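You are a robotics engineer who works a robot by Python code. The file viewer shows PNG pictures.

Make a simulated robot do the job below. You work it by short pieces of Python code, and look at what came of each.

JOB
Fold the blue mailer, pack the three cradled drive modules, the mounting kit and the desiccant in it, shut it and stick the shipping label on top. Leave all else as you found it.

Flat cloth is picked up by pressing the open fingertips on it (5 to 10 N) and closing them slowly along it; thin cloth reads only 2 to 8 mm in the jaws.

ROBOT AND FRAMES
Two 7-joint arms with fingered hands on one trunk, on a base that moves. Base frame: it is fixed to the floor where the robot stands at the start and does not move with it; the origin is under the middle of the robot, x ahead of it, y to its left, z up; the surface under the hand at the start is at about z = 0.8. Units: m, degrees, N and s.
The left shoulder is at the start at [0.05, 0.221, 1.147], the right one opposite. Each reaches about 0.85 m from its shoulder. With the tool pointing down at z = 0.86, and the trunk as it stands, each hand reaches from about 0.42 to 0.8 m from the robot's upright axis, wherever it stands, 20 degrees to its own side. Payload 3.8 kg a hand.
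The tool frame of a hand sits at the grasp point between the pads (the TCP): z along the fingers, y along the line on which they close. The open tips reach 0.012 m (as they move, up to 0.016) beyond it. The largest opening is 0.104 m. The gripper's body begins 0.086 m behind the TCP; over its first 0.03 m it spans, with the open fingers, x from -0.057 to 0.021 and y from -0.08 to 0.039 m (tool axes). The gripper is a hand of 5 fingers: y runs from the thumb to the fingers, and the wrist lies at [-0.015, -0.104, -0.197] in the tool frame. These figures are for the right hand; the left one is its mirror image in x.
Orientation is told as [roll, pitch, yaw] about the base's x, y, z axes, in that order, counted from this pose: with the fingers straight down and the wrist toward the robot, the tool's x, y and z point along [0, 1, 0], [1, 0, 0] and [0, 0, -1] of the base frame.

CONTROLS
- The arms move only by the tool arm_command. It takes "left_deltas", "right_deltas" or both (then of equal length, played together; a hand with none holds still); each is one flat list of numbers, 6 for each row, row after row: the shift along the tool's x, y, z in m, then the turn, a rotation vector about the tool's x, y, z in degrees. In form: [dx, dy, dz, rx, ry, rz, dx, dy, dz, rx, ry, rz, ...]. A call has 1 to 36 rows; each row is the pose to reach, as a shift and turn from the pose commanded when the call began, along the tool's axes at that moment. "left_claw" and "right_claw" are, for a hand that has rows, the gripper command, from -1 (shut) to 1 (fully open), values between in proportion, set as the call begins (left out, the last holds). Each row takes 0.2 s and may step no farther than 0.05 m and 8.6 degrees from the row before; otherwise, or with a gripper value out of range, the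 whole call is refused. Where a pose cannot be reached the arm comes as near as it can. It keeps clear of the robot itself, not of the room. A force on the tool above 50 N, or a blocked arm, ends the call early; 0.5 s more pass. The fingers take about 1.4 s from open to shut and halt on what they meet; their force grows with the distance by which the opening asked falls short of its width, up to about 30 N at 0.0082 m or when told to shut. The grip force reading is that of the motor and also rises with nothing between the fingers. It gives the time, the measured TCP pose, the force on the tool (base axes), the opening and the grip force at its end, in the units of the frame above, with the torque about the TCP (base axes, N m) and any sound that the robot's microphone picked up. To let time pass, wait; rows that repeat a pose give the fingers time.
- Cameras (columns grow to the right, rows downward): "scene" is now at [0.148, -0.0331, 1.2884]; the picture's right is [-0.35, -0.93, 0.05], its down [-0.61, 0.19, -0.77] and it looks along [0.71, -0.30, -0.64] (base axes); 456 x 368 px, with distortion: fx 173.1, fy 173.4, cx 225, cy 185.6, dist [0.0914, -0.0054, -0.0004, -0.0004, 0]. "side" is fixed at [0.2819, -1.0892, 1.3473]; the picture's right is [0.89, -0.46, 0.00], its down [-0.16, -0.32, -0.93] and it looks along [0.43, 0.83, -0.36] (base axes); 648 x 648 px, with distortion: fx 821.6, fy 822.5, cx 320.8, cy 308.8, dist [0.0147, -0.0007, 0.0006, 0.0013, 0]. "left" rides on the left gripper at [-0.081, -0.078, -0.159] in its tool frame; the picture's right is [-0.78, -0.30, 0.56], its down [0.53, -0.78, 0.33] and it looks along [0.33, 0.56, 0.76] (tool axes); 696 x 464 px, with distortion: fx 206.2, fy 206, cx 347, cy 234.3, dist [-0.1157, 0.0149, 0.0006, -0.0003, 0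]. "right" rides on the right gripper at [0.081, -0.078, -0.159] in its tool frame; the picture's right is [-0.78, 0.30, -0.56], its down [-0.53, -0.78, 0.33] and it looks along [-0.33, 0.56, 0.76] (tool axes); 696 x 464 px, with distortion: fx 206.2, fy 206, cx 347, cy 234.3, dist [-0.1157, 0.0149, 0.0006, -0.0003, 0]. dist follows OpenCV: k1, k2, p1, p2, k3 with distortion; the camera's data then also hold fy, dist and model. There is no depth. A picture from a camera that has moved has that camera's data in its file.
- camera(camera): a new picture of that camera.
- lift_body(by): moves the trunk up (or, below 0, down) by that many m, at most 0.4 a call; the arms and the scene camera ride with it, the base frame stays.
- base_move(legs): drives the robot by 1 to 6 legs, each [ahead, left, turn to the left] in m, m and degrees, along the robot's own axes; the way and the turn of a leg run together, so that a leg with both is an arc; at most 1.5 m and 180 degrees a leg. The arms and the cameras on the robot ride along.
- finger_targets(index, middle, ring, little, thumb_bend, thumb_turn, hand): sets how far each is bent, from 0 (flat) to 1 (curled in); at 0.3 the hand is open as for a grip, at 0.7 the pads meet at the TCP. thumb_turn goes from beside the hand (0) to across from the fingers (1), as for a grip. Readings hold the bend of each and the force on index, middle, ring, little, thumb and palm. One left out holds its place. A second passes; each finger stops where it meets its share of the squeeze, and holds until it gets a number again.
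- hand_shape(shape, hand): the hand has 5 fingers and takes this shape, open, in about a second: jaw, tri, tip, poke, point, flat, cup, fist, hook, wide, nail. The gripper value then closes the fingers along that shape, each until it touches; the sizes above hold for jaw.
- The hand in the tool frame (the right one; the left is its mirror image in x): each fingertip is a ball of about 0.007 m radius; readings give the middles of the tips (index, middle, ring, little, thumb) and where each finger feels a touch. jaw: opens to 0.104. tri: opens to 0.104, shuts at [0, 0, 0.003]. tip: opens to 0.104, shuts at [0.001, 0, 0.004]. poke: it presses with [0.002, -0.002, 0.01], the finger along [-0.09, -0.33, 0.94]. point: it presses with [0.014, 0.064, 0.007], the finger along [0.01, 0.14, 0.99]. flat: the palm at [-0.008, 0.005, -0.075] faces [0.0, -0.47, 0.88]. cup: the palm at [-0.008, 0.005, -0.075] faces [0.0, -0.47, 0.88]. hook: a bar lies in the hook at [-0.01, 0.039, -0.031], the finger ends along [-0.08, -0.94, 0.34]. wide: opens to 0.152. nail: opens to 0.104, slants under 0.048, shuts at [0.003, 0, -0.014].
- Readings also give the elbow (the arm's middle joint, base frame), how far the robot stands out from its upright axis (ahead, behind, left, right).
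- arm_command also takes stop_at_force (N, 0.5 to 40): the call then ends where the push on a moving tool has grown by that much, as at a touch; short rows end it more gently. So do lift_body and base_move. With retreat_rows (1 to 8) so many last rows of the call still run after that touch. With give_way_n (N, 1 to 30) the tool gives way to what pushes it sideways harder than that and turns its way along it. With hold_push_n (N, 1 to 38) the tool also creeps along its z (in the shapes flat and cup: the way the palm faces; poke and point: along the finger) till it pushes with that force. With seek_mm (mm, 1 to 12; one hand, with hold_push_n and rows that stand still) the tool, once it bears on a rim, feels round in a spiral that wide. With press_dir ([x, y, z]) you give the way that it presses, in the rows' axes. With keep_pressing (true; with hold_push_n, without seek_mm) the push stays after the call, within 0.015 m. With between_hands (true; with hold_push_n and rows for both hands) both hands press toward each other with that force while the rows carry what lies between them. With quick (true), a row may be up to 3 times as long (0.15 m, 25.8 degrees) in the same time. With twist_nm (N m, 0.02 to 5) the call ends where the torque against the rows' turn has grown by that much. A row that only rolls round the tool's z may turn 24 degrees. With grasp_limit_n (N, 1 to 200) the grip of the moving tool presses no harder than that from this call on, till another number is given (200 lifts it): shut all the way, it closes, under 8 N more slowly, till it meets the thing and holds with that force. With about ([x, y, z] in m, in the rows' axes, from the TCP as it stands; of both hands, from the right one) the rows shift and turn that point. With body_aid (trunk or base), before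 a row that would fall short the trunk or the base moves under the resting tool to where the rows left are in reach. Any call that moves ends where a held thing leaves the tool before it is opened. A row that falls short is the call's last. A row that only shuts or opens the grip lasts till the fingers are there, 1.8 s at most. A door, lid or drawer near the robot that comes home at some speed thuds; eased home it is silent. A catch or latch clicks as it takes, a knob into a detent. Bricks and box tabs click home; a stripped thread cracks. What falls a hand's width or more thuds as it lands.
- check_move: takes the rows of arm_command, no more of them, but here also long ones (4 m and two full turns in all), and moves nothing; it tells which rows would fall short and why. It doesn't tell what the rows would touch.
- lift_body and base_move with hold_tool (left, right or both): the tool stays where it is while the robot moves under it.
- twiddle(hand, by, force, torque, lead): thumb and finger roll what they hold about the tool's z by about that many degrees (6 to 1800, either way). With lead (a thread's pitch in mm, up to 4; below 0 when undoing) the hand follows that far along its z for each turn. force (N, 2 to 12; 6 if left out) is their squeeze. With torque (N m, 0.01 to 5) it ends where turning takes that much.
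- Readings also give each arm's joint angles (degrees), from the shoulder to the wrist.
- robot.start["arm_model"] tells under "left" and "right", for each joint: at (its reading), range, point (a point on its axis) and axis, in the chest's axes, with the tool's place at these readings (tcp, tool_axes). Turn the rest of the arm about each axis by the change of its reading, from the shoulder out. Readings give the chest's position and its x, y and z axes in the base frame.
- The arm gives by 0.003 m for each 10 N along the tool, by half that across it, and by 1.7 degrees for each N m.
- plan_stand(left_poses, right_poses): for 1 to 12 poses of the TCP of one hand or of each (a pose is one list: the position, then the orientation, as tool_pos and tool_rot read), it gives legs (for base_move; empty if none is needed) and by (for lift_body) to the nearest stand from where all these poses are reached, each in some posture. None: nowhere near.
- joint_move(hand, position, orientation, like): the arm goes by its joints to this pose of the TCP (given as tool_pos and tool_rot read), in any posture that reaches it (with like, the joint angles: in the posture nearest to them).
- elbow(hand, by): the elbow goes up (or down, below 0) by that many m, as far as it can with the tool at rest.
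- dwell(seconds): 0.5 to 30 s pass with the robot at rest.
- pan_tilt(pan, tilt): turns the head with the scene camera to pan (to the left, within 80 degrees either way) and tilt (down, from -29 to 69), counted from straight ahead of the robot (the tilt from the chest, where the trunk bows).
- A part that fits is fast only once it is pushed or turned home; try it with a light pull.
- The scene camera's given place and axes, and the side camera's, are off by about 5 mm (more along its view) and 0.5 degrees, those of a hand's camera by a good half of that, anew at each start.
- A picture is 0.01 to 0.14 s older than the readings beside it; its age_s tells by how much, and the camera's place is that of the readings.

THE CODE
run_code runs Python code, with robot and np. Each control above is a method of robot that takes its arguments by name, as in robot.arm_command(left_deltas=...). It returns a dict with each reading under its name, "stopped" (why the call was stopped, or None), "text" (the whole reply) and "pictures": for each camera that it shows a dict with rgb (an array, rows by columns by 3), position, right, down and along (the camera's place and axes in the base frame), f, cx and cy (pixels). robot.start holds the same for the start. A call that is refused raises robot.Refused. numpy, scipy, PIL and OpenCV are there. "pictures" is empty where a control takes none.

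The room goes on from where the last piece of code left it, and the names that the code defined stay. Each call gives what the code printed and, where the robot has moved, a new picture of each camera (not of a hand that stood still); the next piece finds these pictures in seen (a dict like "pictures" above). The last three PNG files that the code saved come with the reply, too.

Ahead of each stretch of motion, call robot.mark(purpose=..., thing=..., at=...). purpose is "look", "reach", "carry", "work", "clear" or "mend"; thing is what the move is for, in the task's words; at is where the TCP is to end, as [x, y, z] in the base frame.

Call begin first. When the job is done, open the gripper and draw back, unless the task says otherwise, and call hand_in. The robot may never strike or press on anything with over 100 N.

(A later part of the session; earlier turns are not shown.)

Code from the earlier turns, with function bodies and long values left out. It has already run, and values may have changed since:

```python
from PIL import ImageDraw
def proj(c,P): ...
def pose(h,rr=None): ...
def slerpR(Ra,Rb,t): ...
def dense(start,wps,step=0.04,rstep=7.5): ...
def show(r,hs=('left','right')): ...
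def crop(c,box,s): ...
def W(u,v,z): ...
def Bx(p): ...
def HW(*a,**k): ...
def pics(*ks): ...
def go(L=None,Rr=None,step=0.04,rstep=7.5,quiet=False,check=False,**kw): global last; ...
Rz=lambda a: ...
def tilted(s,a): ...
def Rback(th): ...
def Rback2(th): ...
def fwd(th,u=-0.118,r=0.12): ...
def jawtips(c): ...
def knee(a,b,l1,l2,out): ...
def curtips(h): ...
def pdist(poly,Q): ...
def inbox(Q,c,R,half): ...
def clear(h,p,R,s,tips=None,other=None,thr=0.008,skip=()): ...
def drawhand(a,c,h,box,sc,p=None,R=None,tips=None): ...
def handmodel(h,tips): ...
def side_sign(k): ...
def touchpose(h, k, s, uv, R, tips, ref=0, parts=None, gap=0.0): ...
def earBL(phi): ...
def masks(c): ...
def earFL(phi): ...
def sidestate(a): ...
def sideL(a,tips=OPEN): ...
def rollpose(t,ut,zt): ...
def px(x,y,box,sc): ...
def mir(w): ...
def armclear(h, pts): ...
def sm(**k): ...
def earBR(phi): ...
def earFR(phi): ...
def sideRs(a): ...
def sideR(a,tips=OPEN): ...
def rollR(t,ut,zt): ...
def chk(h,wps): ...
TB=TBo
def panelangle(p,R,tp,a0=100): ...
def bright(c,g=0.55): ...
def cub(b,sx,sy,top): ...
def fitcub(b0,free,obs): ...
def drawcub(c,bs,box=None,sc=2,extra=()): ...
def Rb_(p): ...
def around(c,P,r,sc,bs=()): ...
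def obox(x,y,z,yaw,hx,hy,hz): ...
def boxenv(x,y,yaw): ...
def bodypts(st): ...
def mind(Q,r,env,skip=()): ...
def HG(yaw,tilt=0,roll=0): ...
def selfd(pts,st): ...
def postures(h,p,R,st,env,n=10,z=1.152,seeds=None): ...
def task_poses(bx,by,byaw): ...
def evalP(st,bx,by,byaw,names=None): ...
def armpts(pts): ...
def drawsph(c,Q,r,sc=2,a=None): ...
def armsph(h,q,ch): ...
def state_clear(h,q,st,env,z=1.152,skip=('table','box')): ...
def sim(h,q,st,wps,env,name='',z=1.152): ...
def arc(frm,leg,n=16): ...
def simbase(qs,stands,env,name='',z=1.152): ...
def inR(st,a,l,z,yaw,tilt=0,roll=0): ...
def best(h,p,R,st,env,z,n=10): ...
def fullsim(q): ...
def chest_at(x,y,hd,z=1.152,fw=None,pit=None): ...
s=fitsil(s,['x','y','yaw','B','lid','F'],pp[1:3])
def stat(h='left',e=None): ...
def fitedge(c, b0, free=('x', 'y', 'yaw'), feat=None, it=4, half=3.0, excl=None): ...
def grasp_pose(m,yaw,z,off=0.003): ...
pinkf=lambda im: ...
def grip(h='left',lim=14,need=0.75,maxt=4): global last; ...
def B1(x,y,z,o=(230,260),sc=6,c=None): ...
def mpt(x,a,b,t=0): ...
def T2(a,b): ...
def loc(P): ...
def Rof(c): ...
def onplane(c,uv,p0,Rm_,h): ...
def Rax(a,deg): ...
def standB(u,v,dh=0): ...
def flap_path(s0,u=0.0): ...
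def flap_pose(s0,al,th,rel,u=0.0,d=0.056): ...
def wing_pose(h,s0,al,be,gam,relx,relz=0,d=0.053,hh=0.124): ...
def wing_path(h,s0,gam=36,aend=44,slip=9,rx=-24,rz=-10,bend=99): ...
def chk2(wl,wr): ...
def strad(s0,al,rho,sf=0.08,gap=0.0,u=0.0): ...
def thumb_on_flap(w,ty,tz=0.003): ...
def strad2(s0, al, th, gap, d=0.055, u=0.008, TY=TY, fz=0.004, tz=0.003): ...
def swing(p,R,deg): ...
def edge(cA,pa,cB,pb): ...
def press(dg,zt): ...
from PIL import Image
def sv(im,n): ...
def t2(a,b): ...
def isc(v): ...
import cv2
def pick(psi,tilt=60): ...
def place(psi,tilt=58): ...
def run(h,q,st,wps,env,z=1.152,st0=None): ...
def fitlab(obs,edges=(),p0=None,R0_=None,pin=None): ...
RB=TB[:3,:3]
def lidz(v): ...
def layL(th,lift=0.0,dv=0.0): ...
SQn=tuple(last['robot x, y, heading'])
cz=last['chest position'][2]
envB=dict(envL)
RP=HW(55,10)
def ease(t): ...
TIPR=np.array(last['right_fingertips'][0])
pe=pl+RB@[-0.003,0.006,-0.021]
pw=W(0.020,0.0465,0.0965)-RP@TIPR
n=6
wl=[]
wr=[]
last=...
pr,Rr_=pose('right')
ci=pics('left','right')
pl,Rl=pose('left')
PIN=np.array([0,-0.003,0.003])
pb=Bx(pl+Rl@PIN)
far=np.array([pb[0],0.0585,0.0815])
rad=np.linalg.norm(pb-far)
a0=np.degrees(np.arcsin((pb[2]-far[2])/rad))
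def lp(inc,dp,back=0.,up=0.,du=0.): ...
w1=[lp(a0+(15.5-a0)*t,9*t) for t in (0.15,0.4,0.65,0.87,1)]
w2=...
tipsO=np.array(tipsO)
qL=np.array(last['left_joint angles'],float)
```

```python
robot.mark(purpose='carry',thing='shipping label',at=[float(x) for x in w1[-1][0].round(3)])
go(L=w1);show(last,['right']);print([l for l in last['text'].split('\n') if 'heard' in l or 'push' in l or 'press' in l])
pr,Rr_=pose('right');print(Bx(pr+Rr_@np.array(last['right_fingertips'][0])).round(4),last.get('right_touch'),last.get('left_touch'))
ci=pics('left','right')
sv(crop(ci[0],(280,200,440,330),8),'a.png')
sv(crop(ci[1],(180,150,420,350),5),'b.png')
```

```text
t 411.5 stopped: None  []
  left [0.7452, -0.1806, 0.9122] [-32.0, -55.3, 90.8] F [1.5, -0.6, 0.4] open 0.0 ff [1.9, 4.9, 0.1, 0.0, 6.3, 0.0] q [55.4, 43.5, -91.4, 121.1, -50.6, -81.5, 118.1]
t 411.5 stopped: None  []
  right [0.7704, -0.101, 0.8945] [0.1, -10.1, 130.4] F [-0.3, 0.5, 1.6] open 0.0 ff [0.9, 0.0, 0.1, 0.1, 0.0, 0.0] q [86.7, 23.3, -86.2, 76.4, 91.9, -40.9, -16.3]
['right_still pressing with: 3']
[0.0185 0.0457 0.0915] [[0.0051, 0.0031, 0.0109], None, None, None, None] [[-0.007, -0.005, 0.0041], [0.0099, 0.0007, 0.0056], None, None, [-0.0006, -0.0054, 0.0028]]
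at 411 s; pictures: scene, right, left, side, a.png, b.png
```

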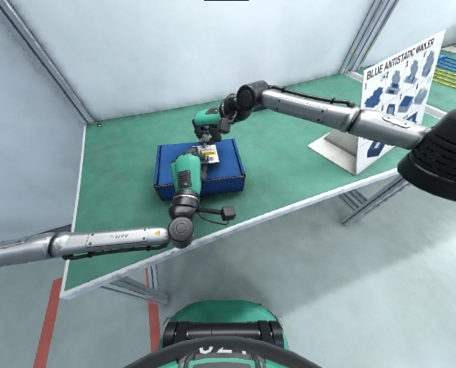

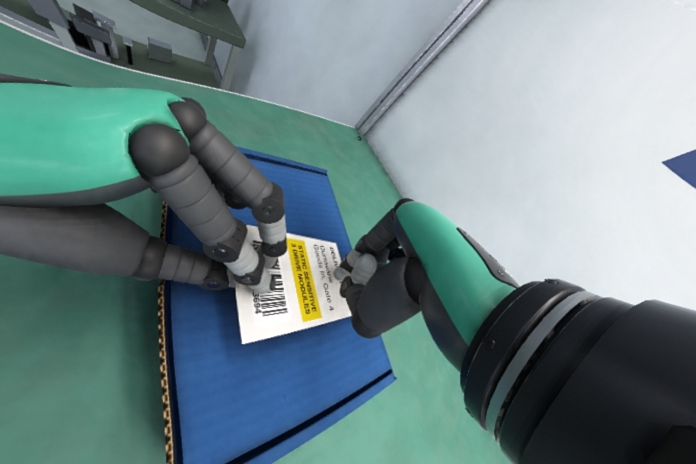

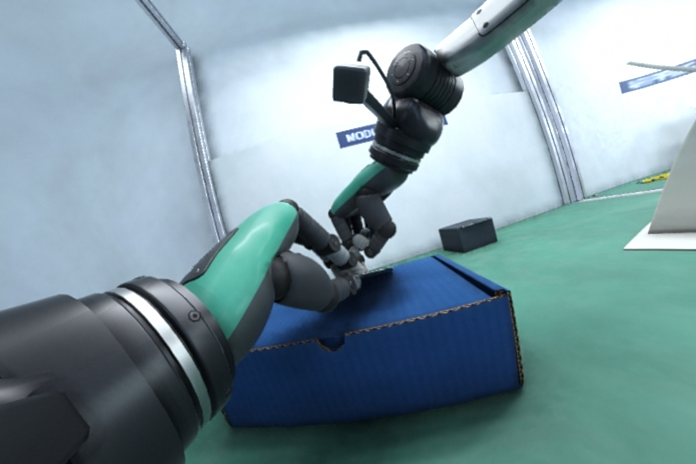

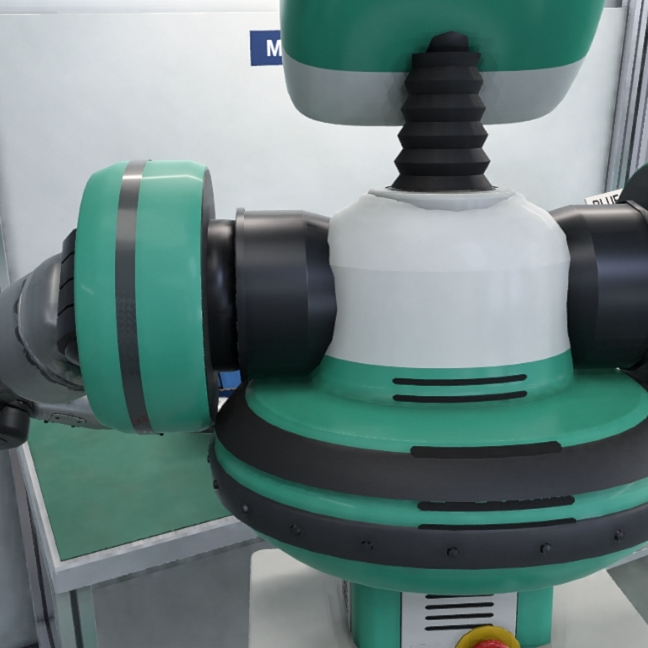

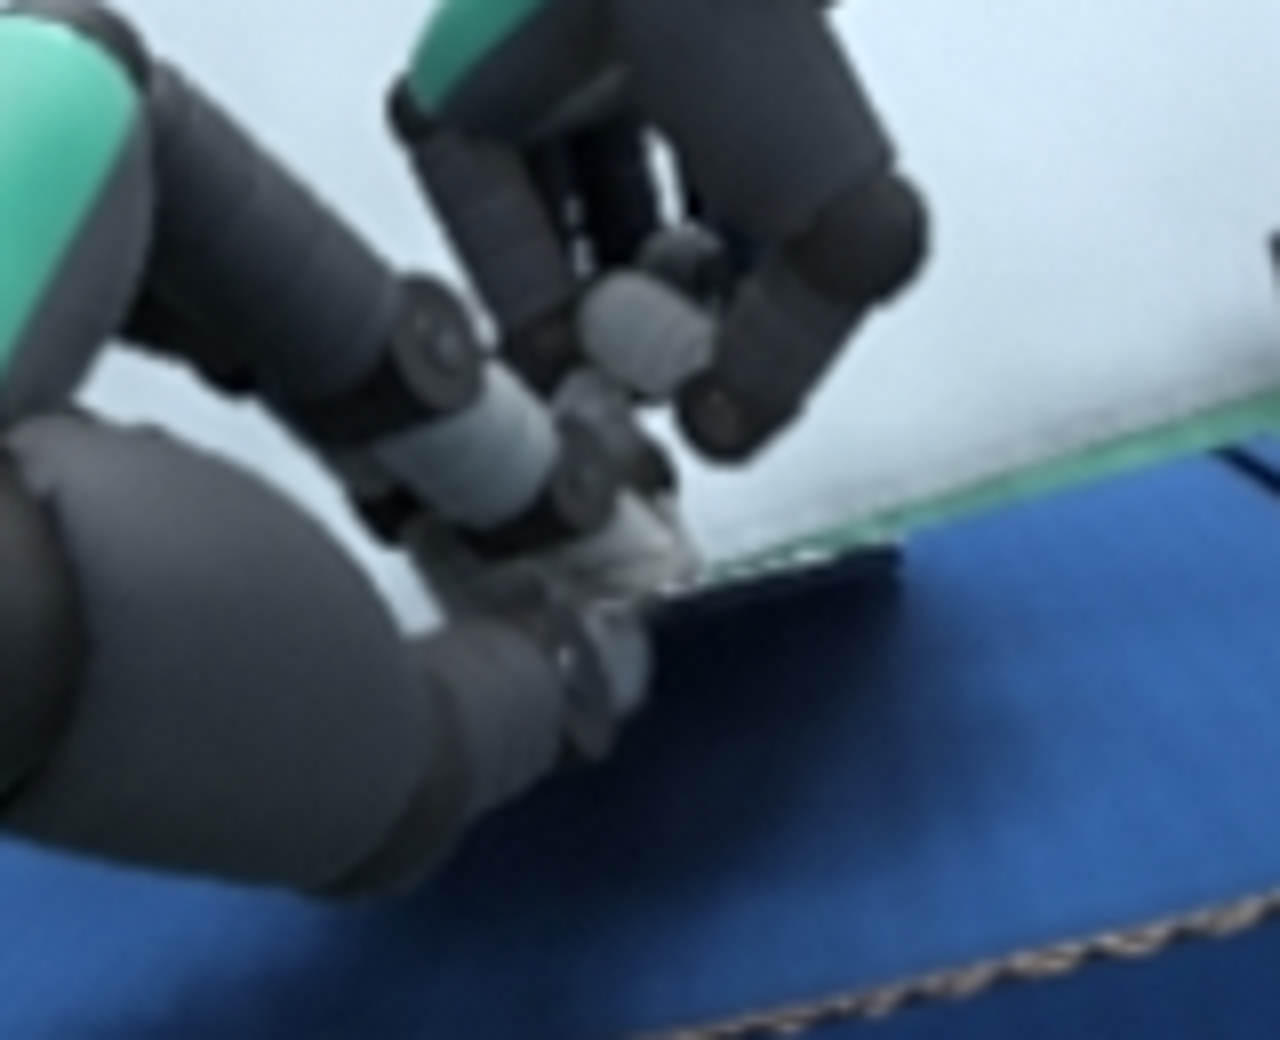

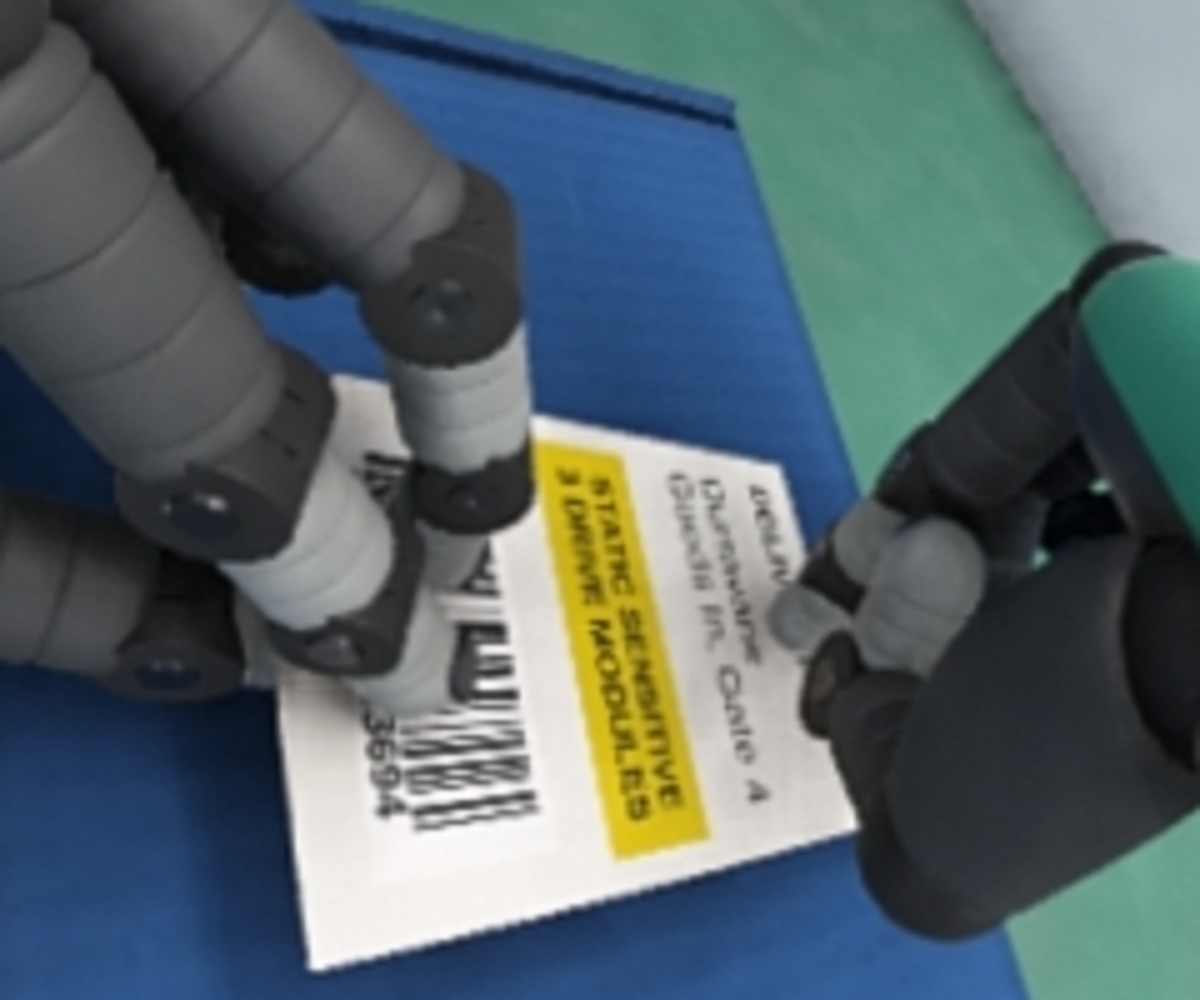

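```python
robot.mark(purpose='clear',thing='shipping label',at=[float(x) for x in w2[-1][0].round(3)])
last=robot.arm_command(left_deltas=[0]*24,left_claw=-0.7);show(last);print(last['left_fingertips'],last.get('left_touch'))
ff=last['left_finger forces']
if max(ff[0],ff[1])<0.4 and last['left_opening']>0.007:
    go(L=w2[2:]);show(last,['right']);print(last.get('left_touch'),[l for l in last['text'].split('\n') if 'heard' in l or 'push' in l or 'press' in l])
pr,Rr_=pose('right');print(Bx(pr+Rr_@np.array(last['right_fingertips'][0])).round(4),last.get('right_touch'))
ci=pics('left','right')
sv(crop(ci[0],(280,200,440,330),8),'a.png')
sv(crop(ci[1],(180,150,420,390),5),'b.png')
```

```text
t 413.3 stopped: None  []
  left [0.7452, -0.1807, 0.9119] [-32.1, -55.1, 90.9] F [1.0, -0.6, -0.1] open 0.0175 ff [0.0, 0.1, 0.0, 0.0, 0.3, 0.1] q [55.3, 43.5, -91.4, 121.1, -50.6, -81.5, 118.2]
  right [0.7703, -0.1008, 0.8941] [0.1, -10.1, 130.4] F [0.6, -0.1, 2.4] open 0.0 ff [2.5, 0.1, 0.0, 0.1, 0.0, 0.0] q [86.5, 23.3, -86.1, 76.2, 91.9, -40.8, -16.5]
[[-0.0078, 0.0147, 0.0039], [0.0092, 0.0152, 0.0026], [0.0254, -0.007, -0.0557], [0.0374, -0.0085, -0.0619], [-0.001, -0.0187, 0.0029]] [None, None, None, None, [-0.0021, -0.0127, -0.0013]]
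t 415.1 stopped: None  []
  left [0.7355, -0.218, 0.9159] [-30.9, -49.9, 89.7] F [-0.3, 0.0, -0.1] open 0.0154 ff [0.1, 0.1, 0.1, 0.1, 0.1, 0.0] q [53.5, 44.5, -91.5, 128.9, -46.8, -85.8, 114.1]
t 415.1 stopped: None  []
  right [0.7709, -0.1003, 0.8912] [0.1, -10.1, 130.4] F [0.2, 0.2, 1.4] open 0.0 ff [1.8, 0.0, 0.1, 0.0, 0.0, 0.1] q [86.1, 23.1, -86.2, 75.9, 91.8, -40.6, -16.8]
None ['right_still pressing with: 3']
[0.0185 0.048  0.089 ] [[0.0052, 0.0042, 0.011], None, None, None, None]
at 415 s; pictures: scene, right, left, side, a.png, b.png
```

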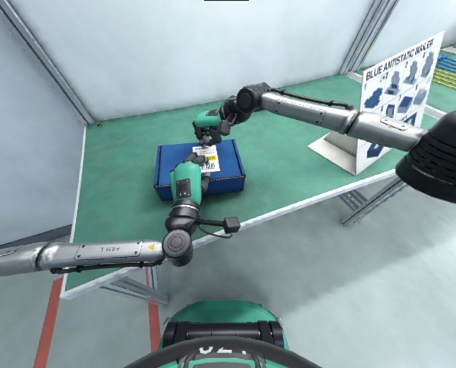

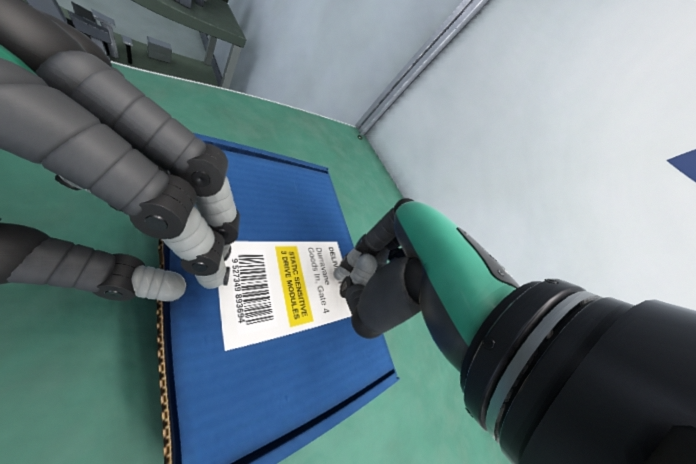

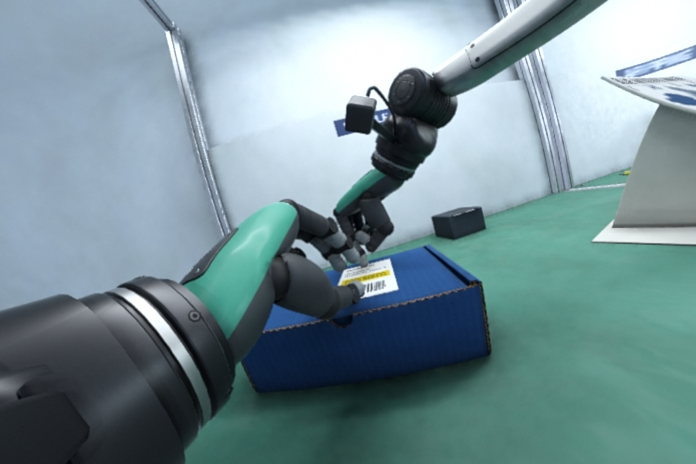

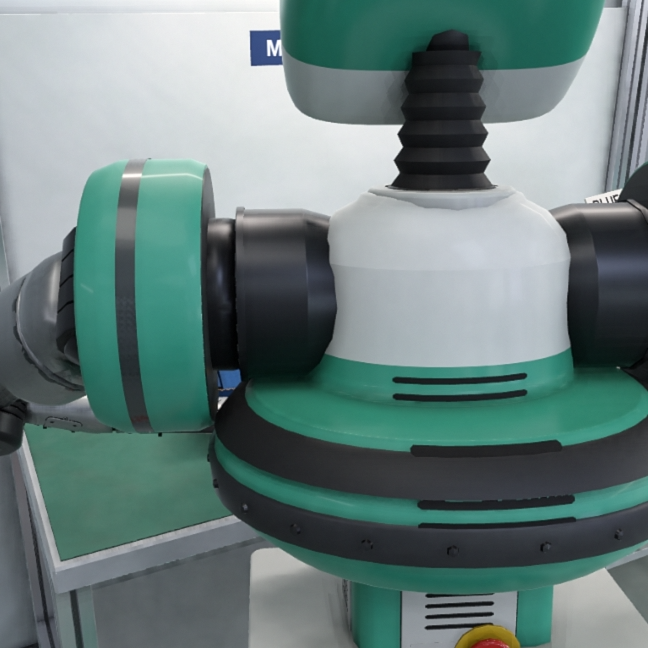

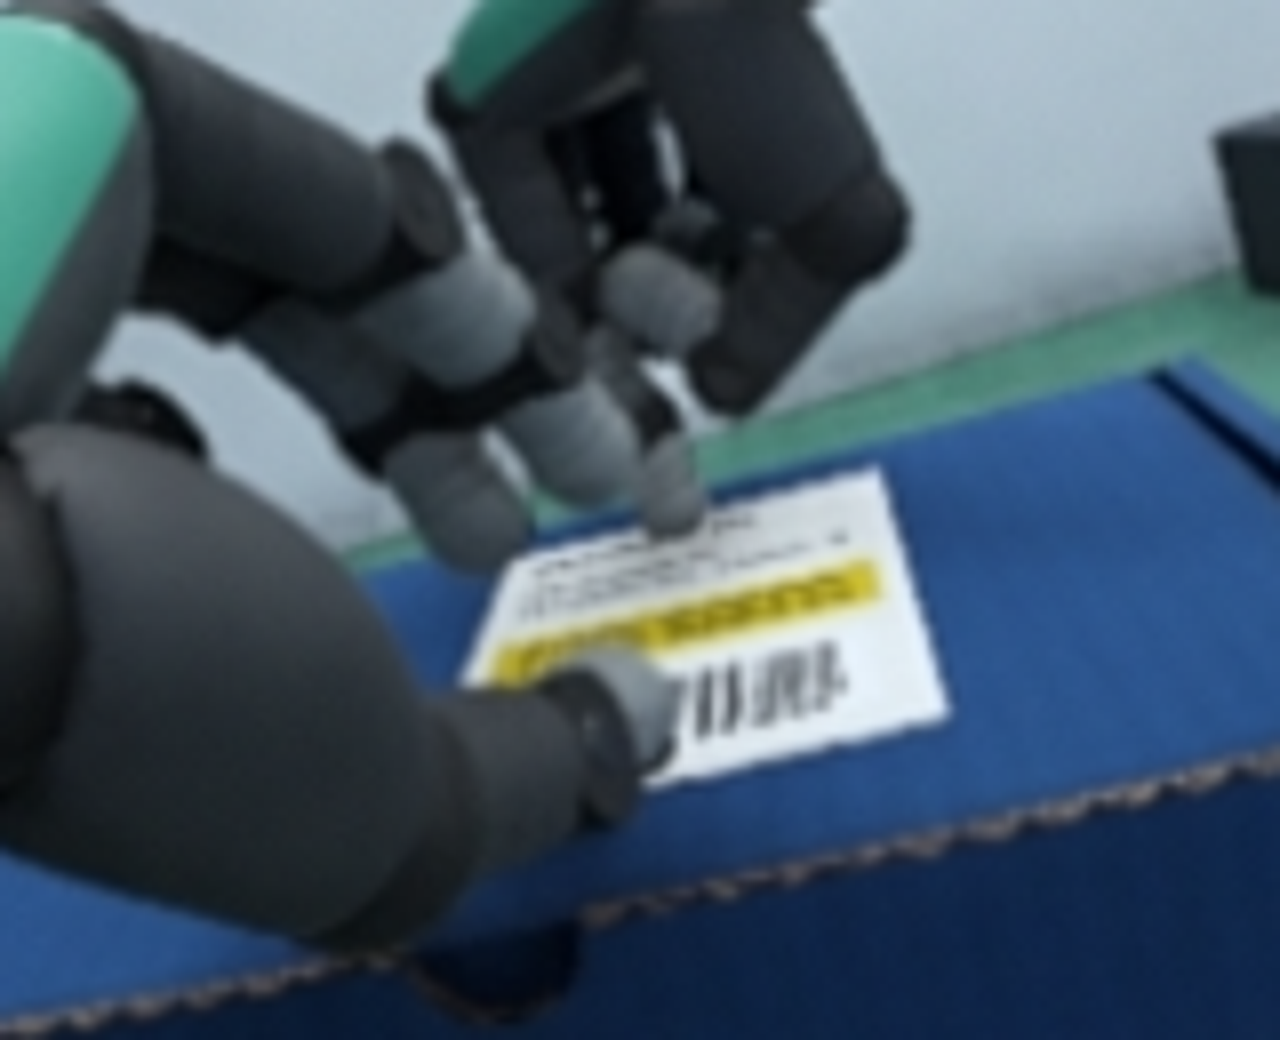

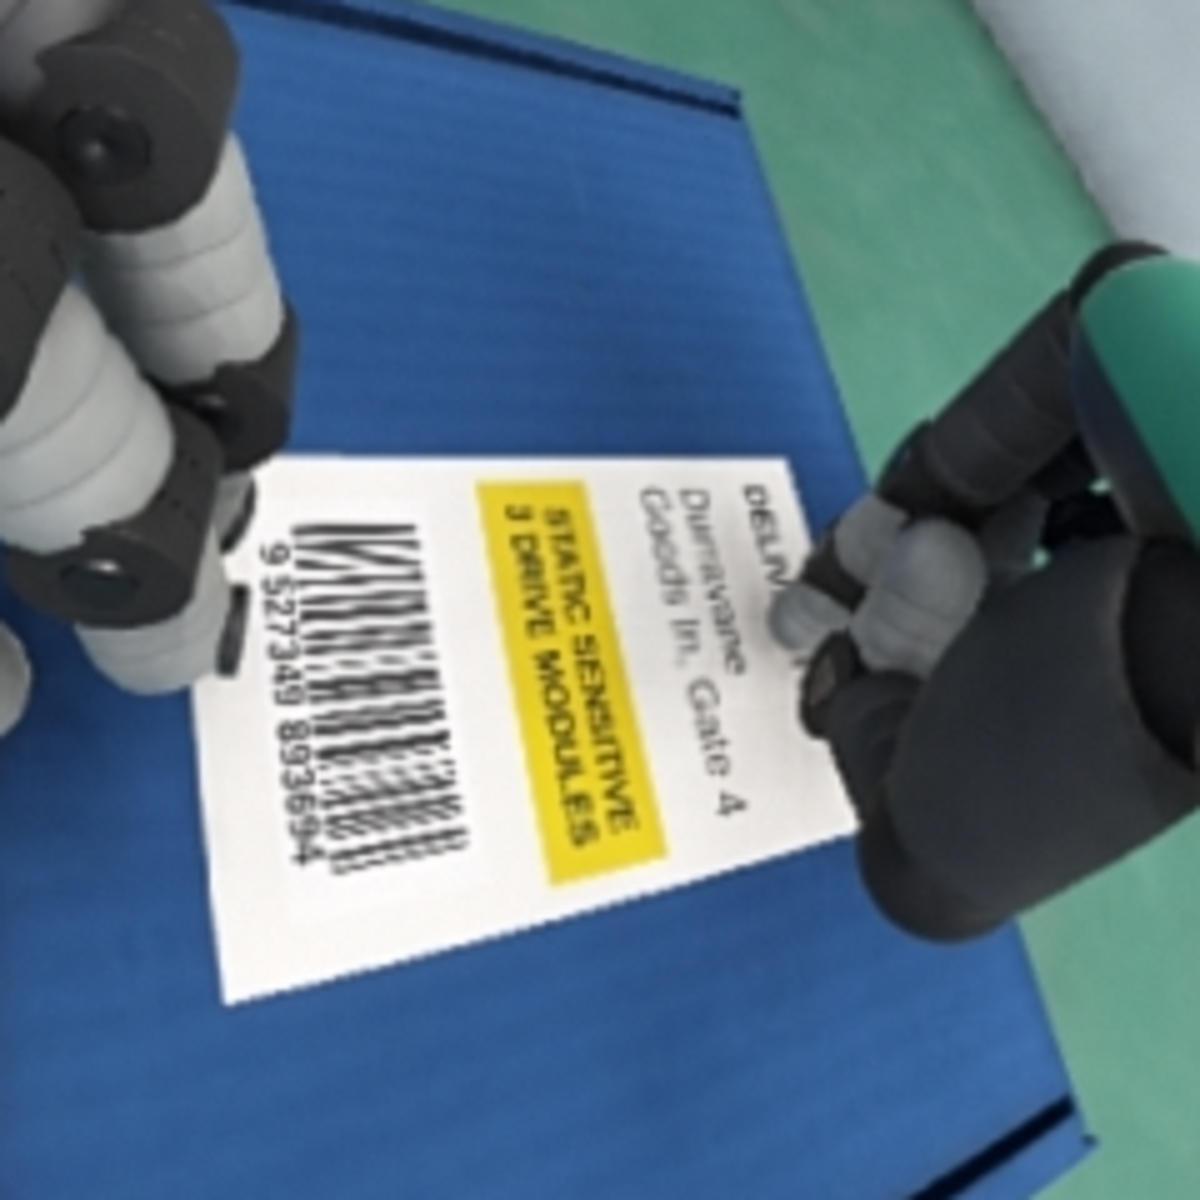

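```python
pl,Rl=pose('left');pr,Rr_=pose('right')
pk=np.array([0.535,-0.075,1.0]);Rk=HG(72,45)
wl=[(pl+np.array([-0.022,-0.002,0.016]),slerpR(Rl,Rk,0.08)),(pl+np.array([-0.10,0.035,0.055]),slerpR(Rl,Rk,0.45),0.035),(pk,Rk,0.035)]
qL=np.array(last['left_joint angles'],float)
sim('left',qL,SQn,wl,envB,'L',z=cz)
hn,hp,hr=handmodel('left',jawtips(0.6));n2,P2,r2=handmodel('right',curtips('right'));Q2=P2@Rr_.T+pr;hn0,hp0,hr0=handmodel('left',curtips('left'))
out=[]
for i,(p,R) in enumerate(dense((pl,Rl),wl)):
    f=min(1,(i+1)/6);hn,hp,hr=handmodel('left',np.array(curtips('left'))*(1-f)+jawtips(1)*f)
    Q=hp@R.T+p;D=np.linalg.norm(Q[:,None]-Q2[None],axis=2)-hr[:,None]-r2[None];out.append((round(D.min(),3),round((inbox(Q,*envB['box'])-hr).min(),3)))
print(out)
```

```text
L [70, 89, -79, 138, -12, -54, 98] elb [ 0.16 -0.4   1.14] err 0.03 dq 7 jm 2 (0.092, 'table', 'wr') (0.196, 'legL', 'wrist')
[(np.float64(0.065), np.float64(0.024)), (np.float64(0.081), np.float64(0.032)), (np.float64(0.096), np.float64(0.04)), (np.float64(0.11), np.float64(0.047)), (np.float64(0.119), np.float64(0.048)), (np.float64(0.135), np.float64(0.049)), (np.float64(0.154), np.float64(0.064)), (np.float64(0.162), np.float64(0.084)), (np.float64(0.174), np.float64(0.108))]
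at 415 s; pictures: none, as the robot has not moved
```

```python
pk=np.array([0.555,-0.02,0.985]);Rk=HG(80,42)
wl=[(pl+np.array([-0.016,0.008,0.02]),slerpR(Rl,Rk,0.08)),(pl+np.array([-0.085,0.085,0.055]),slerpR(Rl,Rk,0.5),0.035),(pk,Rk,0.035)]
qk=sim('left',qL,SQn,wl,envB,'L',z=cz)
out=[]
for i,(p,R) in enumerate(dense((pl,Rl),wl)):
    f=min(1,(i+1)/6);hn,hp,hr=handmodel('left',np.array(curtips('left'))*(1-f)+jawtips(1)*f)
    Q=hp@R.T+p;D=np.linalg.norm(Q[:,None]-Q2[None],axis=2)-hr[:,None]-r2[None];out.append((float(round(D.min(),3)),float(round((inbox(Q,*envB['box'])-hr).min(),3))))
print(out)
if min(o[0] for o in out)>0.04 and min(o[1] for o in out)>0.02 and qk[3]<132:
    robot.mark(purpose='clear',thing='shipping label',at=[float(x) for x in pk])
    go(L=wl,left_claw=1.0);stat('left',envB)
    robot.mark(purpose='work',thing='shipping label',at=[float(x) for x in pose('right')[0].round(3)])
    pr,Rr_=pose('right')
    last=robot.arm_command(right_deltas=[0]*30,hold_push_n=10,press_dir=[float(x) for x in Rr_.T@[0,0,-1.0]])
    show(last,['right']);print([l for l in last['text'].split('\n') if 'heard' in l or 'push' in l or 'press' in l])
    pr,Rr_=pose('right');print(Bx(pr+Rr_@np.array(last['right_fingertips'][0])).round(4),last.get('right_touch'),last['right_fingertips'][0])
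    cj=pics('left','right')
```

```text
L [72, 74, -78, 125, -4, -63, 92] elb [ 0.2  -0.34  1.11] err 0.0 dq 5 jm 7 (0.093, 'table', 'wr') (0.22, 'legL', 'wrist')
[(0.059, 0.028), (0.066, 0.031), (0.063, 0.035), (0.067, 0.039), (0.082, 0.043), (0.09, 0.041), (0.092, 0.045), (0.1, 0.054), (0.112, 0.071), (0.127, 0.091)]
t 417.7 stopped: None  []
  left [0.5559, -0.0204, 0.9846] [0.3, -41.7, 80.1] F [0.5, 0.5, 1.1] open 0.0964 ff [0.0, 0.0, 0.0, 0.1, 0.0, 0.0] q [71.7, 74.5, -77.3, 125.5, -3.6, -64.0, 91.3]
  elbow [0.1976, -0.3415, 1.1057] arm 0.142 box wr hand 0.244 legL wrist chest z 1.1516
t 419.2 stopped: None  []
  right [0.7704, -0.0996, 0.8901] [0.0, -10.4, 130.3] F [-0.3, 1.3, 8.3] open 0.0 ff [9.1, 0.0, 0.0, 0.0, 0.1, 0.0] q [86.0, 23.1, -86.0, 75.9, 91.7, -40.3, -16.8]
[]
[0.0189 0.0463 0.0886] [[0.0053, 0.0014, 0.009], None, None, None, None] [0.0034, -0.0011, 0.0013]
at 419 s; pictures: scene, left, side
```

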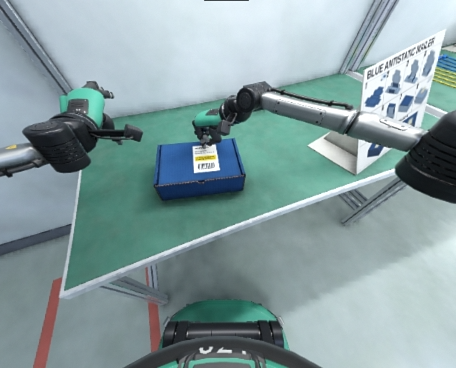

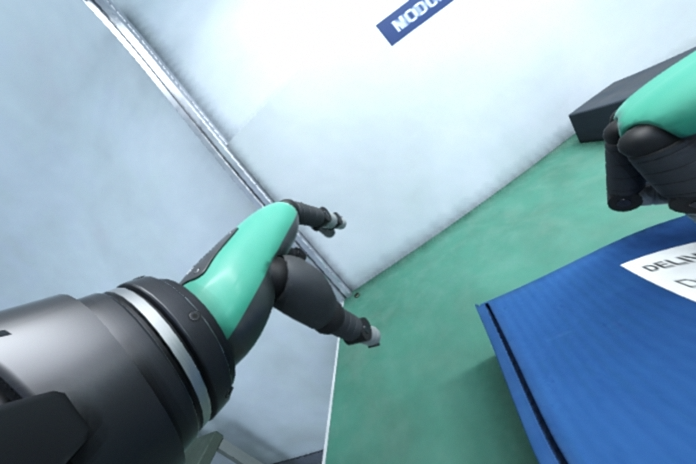

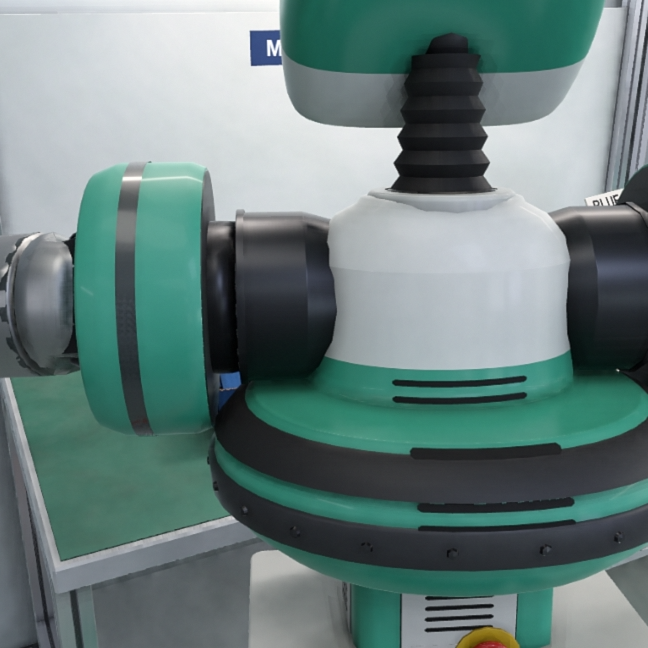

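```python
def lidview(c,N=4000,u0=-0.14,u1=0.14,v0=-0.10,v1=0.10):
    U,V=np.meshgrid(np.arange(u0,u1,1/N),np.arange(v1,v0,-1/N));Z=0.0785+0.03*V
    P=np.stack([U,V,Z],-1).reshape(-1,3)@TB[:3,:3].T+TB[:3,3]
    uv=np.nan_to_num(proj(c,P),nan=-10).reshape(*U.shape,2).astype(np.float32)
    im=Image.fromarray(cv2.remap(c['rgb'],uv[...,0],uv[...,1],cv2.INTER_CUBIC));d=ImageDraw.Draw(im)
    for u in np.arange(-0.12,0.13,0.02):
        for v in np.arange(-0.08,0.09,0.02):
            x,y=(u-u0)*N,(v1-v)*N;d.ellipse([x-2,y-2,x+2,y+2],fill=(255,0,0) if abs(u)+abs(v)>1e-6 else (0,255,0))
    return im
lidview(cj[1]).save('a.png')
robot.mark(purpose='work',thing='shipping label',at=[float(x) for x in (W(0.019,-0.043,0.085)-RP@TIPR).round(3)])
pr,Rr_=pose('right');dv=Rr_.T@(RB@[0,-1.0,0]);dn=[float(x) for x in Rr_.T@[0,0,-1.0]]
rows=[]
for d in (0.003,0.008,0.013,0.018): rows+=[float(x) for x in dv*d]+[0,0,0]
last=robot.arm_command(right_deltas=rows,hold_push_n=8,press_dir=dn)
show(last,['right']);print([l for l in last['text'].split('\n') if 'heard' in l or 'push' in l or 'press' in l])
pr,Rr_=pose('right');print(Bx(pr+Rr_@np.array(last['right_fingertips'][0])).round(4),last.get('right_touch'),last['right_fingertips'][0],RB.T@last['right_contact_force'])
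ck_=pics('right')[0];lidview(ck_).save('b.png')
```

```text
t 420.5 stopped: None  []
  right [0.7674, -0.1166, 0.8907] [-0.1, -10.5, 130.3] F [1.8, 2.2, 7.7] open 0.0 ff [8.2, 0.0, 0.0, 0.0, 0.1, 0.0] q [86.2, 26.1, -86.8, 81.7, 88.5, -39.5, -12.2]
[]
[0.0183 0.0317 0.0878] [[0.0053, 0.0061, 0.0107], None, None, None, None] [0.0024, 0.0017, 0.0033] [1.1873 2.5827 7.7   ]
at 421 s; pictures: scene, right, side, a.png, b.png
```

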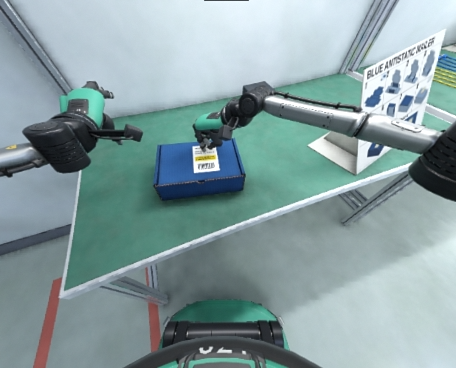

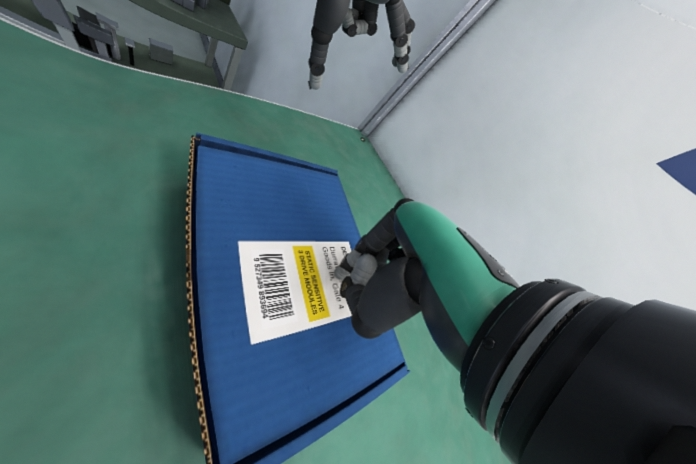

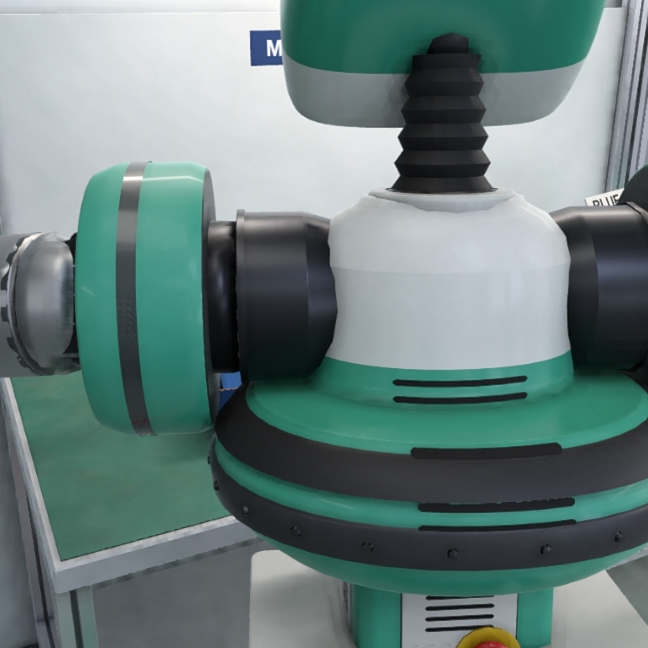

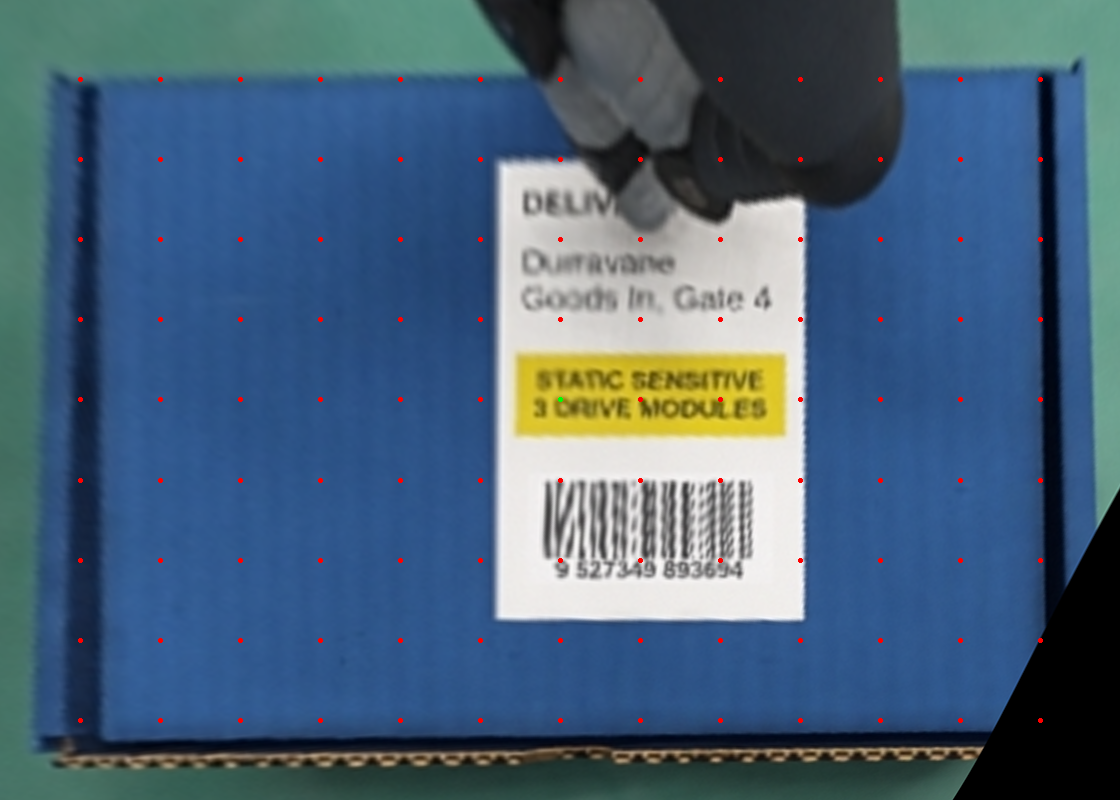

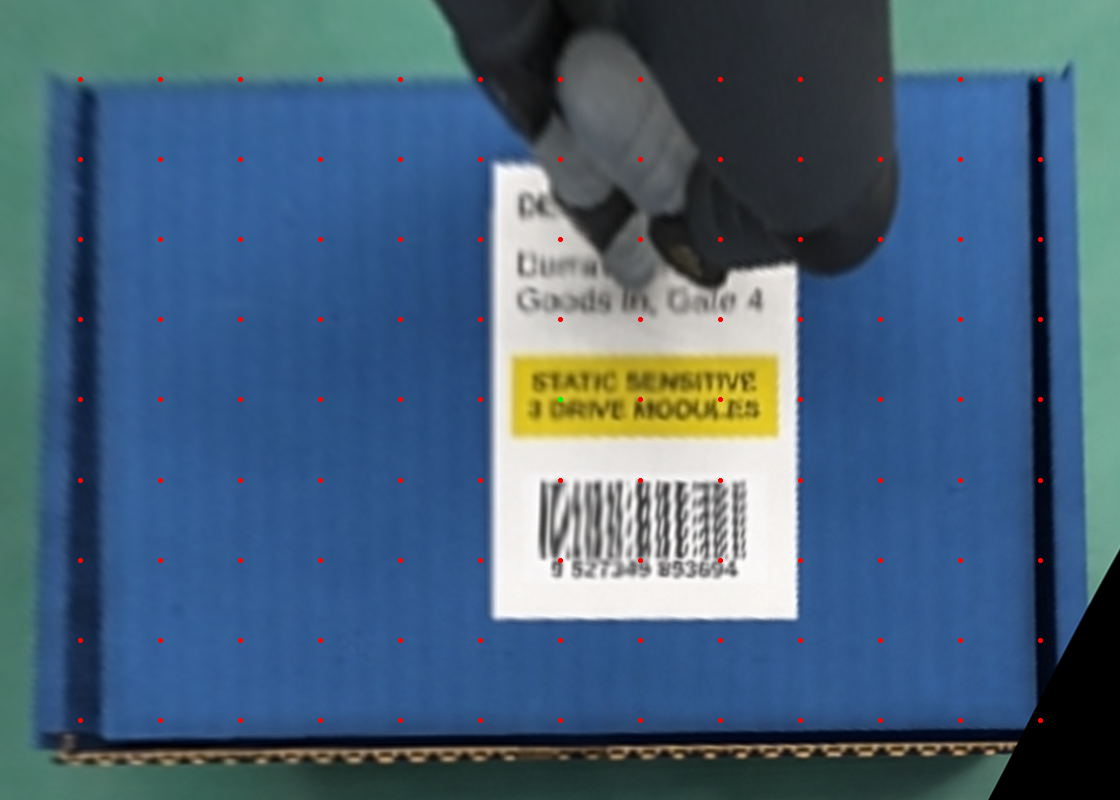

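```python
pr,Rr_=pose('right');dv=Rr_.T@(RB@[0.02,-1.0,0]);dn=[float(x) for x in Rr_.T@[0,0,-1.0]]
rows=[]
for d in (0.004,0.011,0.018,0.025,0.032,0.039,0.046,0.053,0.060,0.066,0.071,0.073): rows+=[float(x) for x in dv*d]+[0,0,0]
last=robot.arm_command(right_deltas=rows,hold_push_n=8,press_dir=dn)
show(last,['right']);print([l for l in last['text'].split('\n') if 'heard' in l or 'push' in l or 'press' in l])
pr,Rr_=pose('right');print(Bx(pr+Rr_@np.array(last['right_fingertips'][0])).round(4),last.get('right_touch'),last['right_fingertips'][0],RB.T@last['right_contact_force'])
cl_=pics('right')[0];lidview(cl_).save('b.png')
```

```text
t 425.4 stopped: None  []
  right [0.7507, -0.1888, 0.8873] [-0.1, -10.4, 130.3] F [1.5, 2.6, 9.1] open 0.0 ff [9.0, 0.0, 0.0, 0.0, 0.1, 0.0] q [85.6, 36.1, -89.0, 102.1, 75.4, -38.6, 4.4]
[]
[ 0.0234 -0.044   0.0841] [[0.0052, 0.0027, 0.0115], None, None, None, None] [0.002, -0.0017, 0.0029] [0.7962 2.8941 9.1   ]
at 425 s; pictures: scene, right, side, b.png
```

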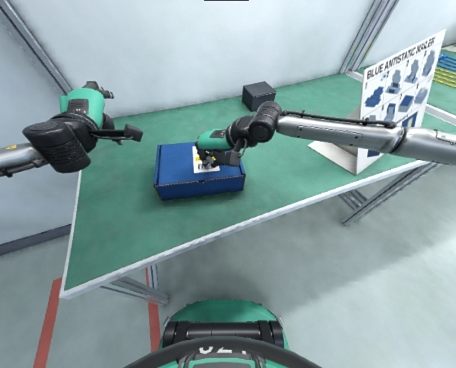

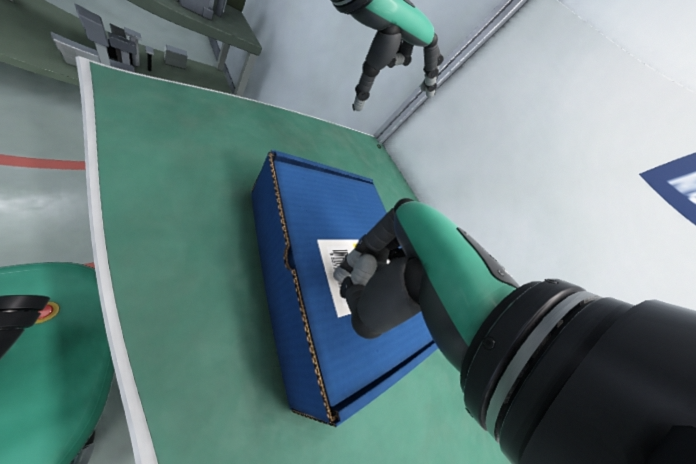

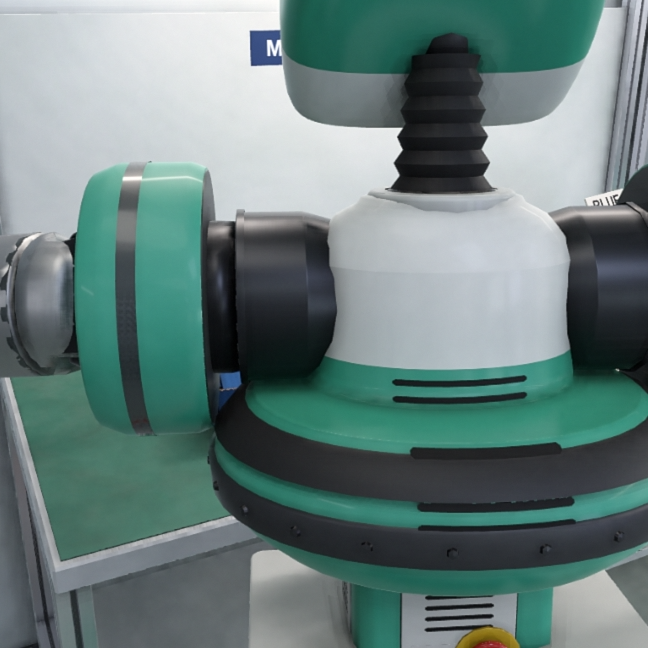

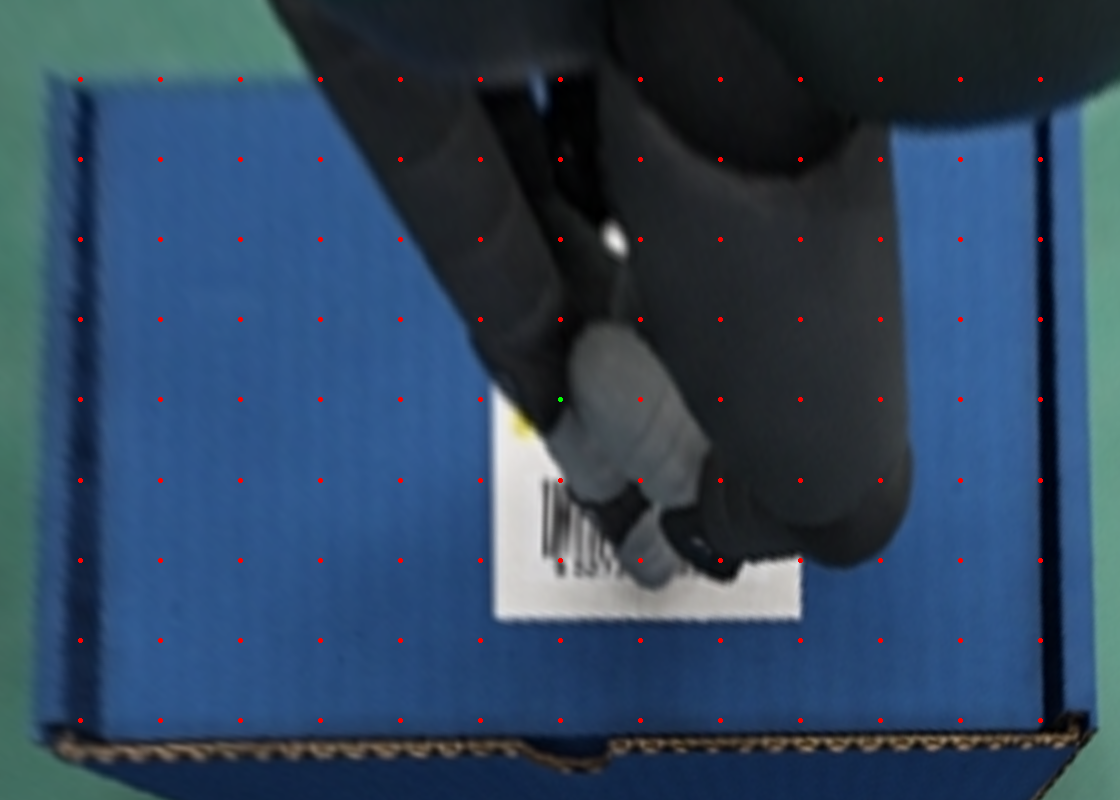

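```python
RJ=HW(55,0)
TF=np.array([-0.0025,0.059,0.0035])     # between the index and middle tips, open jaw
pt=W(0.0,0.018,0.0805+0.007)-RJ@TF
print('thumb',Bx(pt+RJ@[0,-0.06,0.002]).round(3),'ring',Bx(pt+RJ@[-0.028,0.06,0]).round(3))
robot.mark(purpose='work',thing='shipping label',at=[float(x) for x in pt.round(3)])
pr,Rr_=pose('right')
go(Rr=[(pr+[0,0,0.008],Rr_,0.02),(pr+(pt-pr)*[0.5,0.5,0]+[0,0,0.02],slerpR(Rr_,RJ,0.5),0.02),(pt+[0,0,0.018],RJ,0.02)])
last=robot.hand_shape(shape='jaw',hand='right');print(last['right_fingertips'],last['right_finger forces'])
cm=pics('right')[0];lidview(cm).save('a.png')
```

```text
thumb [ 0.096 -0.052  0.089] ring [0.014 0.039 0.091]
t 426.8 stopped: None  []
  right [0.7778, -0.1708, 0.9056] [0.5, 0.5, 130.4] F [1.1, -0.4, 0.0] open 0.0 ff [0.1, 0.0, 0.0, 0.0, 0.1, 0.1] q [91.0, 30.2, -87.6, 91.5, 85.9, -52.5, -2.9]
[[0.0055, 0.0579, 0.0033], [-0.0107, 0.0542, 0.0047], [-0.0271, 0.0495, 0.0023], [-0.0425, 0.0477, -0.015], [0.0001, -0.0566, 0.0028]] [0.0, 0.0, 0.0, 0.0, 0.0, 0.0]
at 428 s; pictures: scene, right, side, a.png
```

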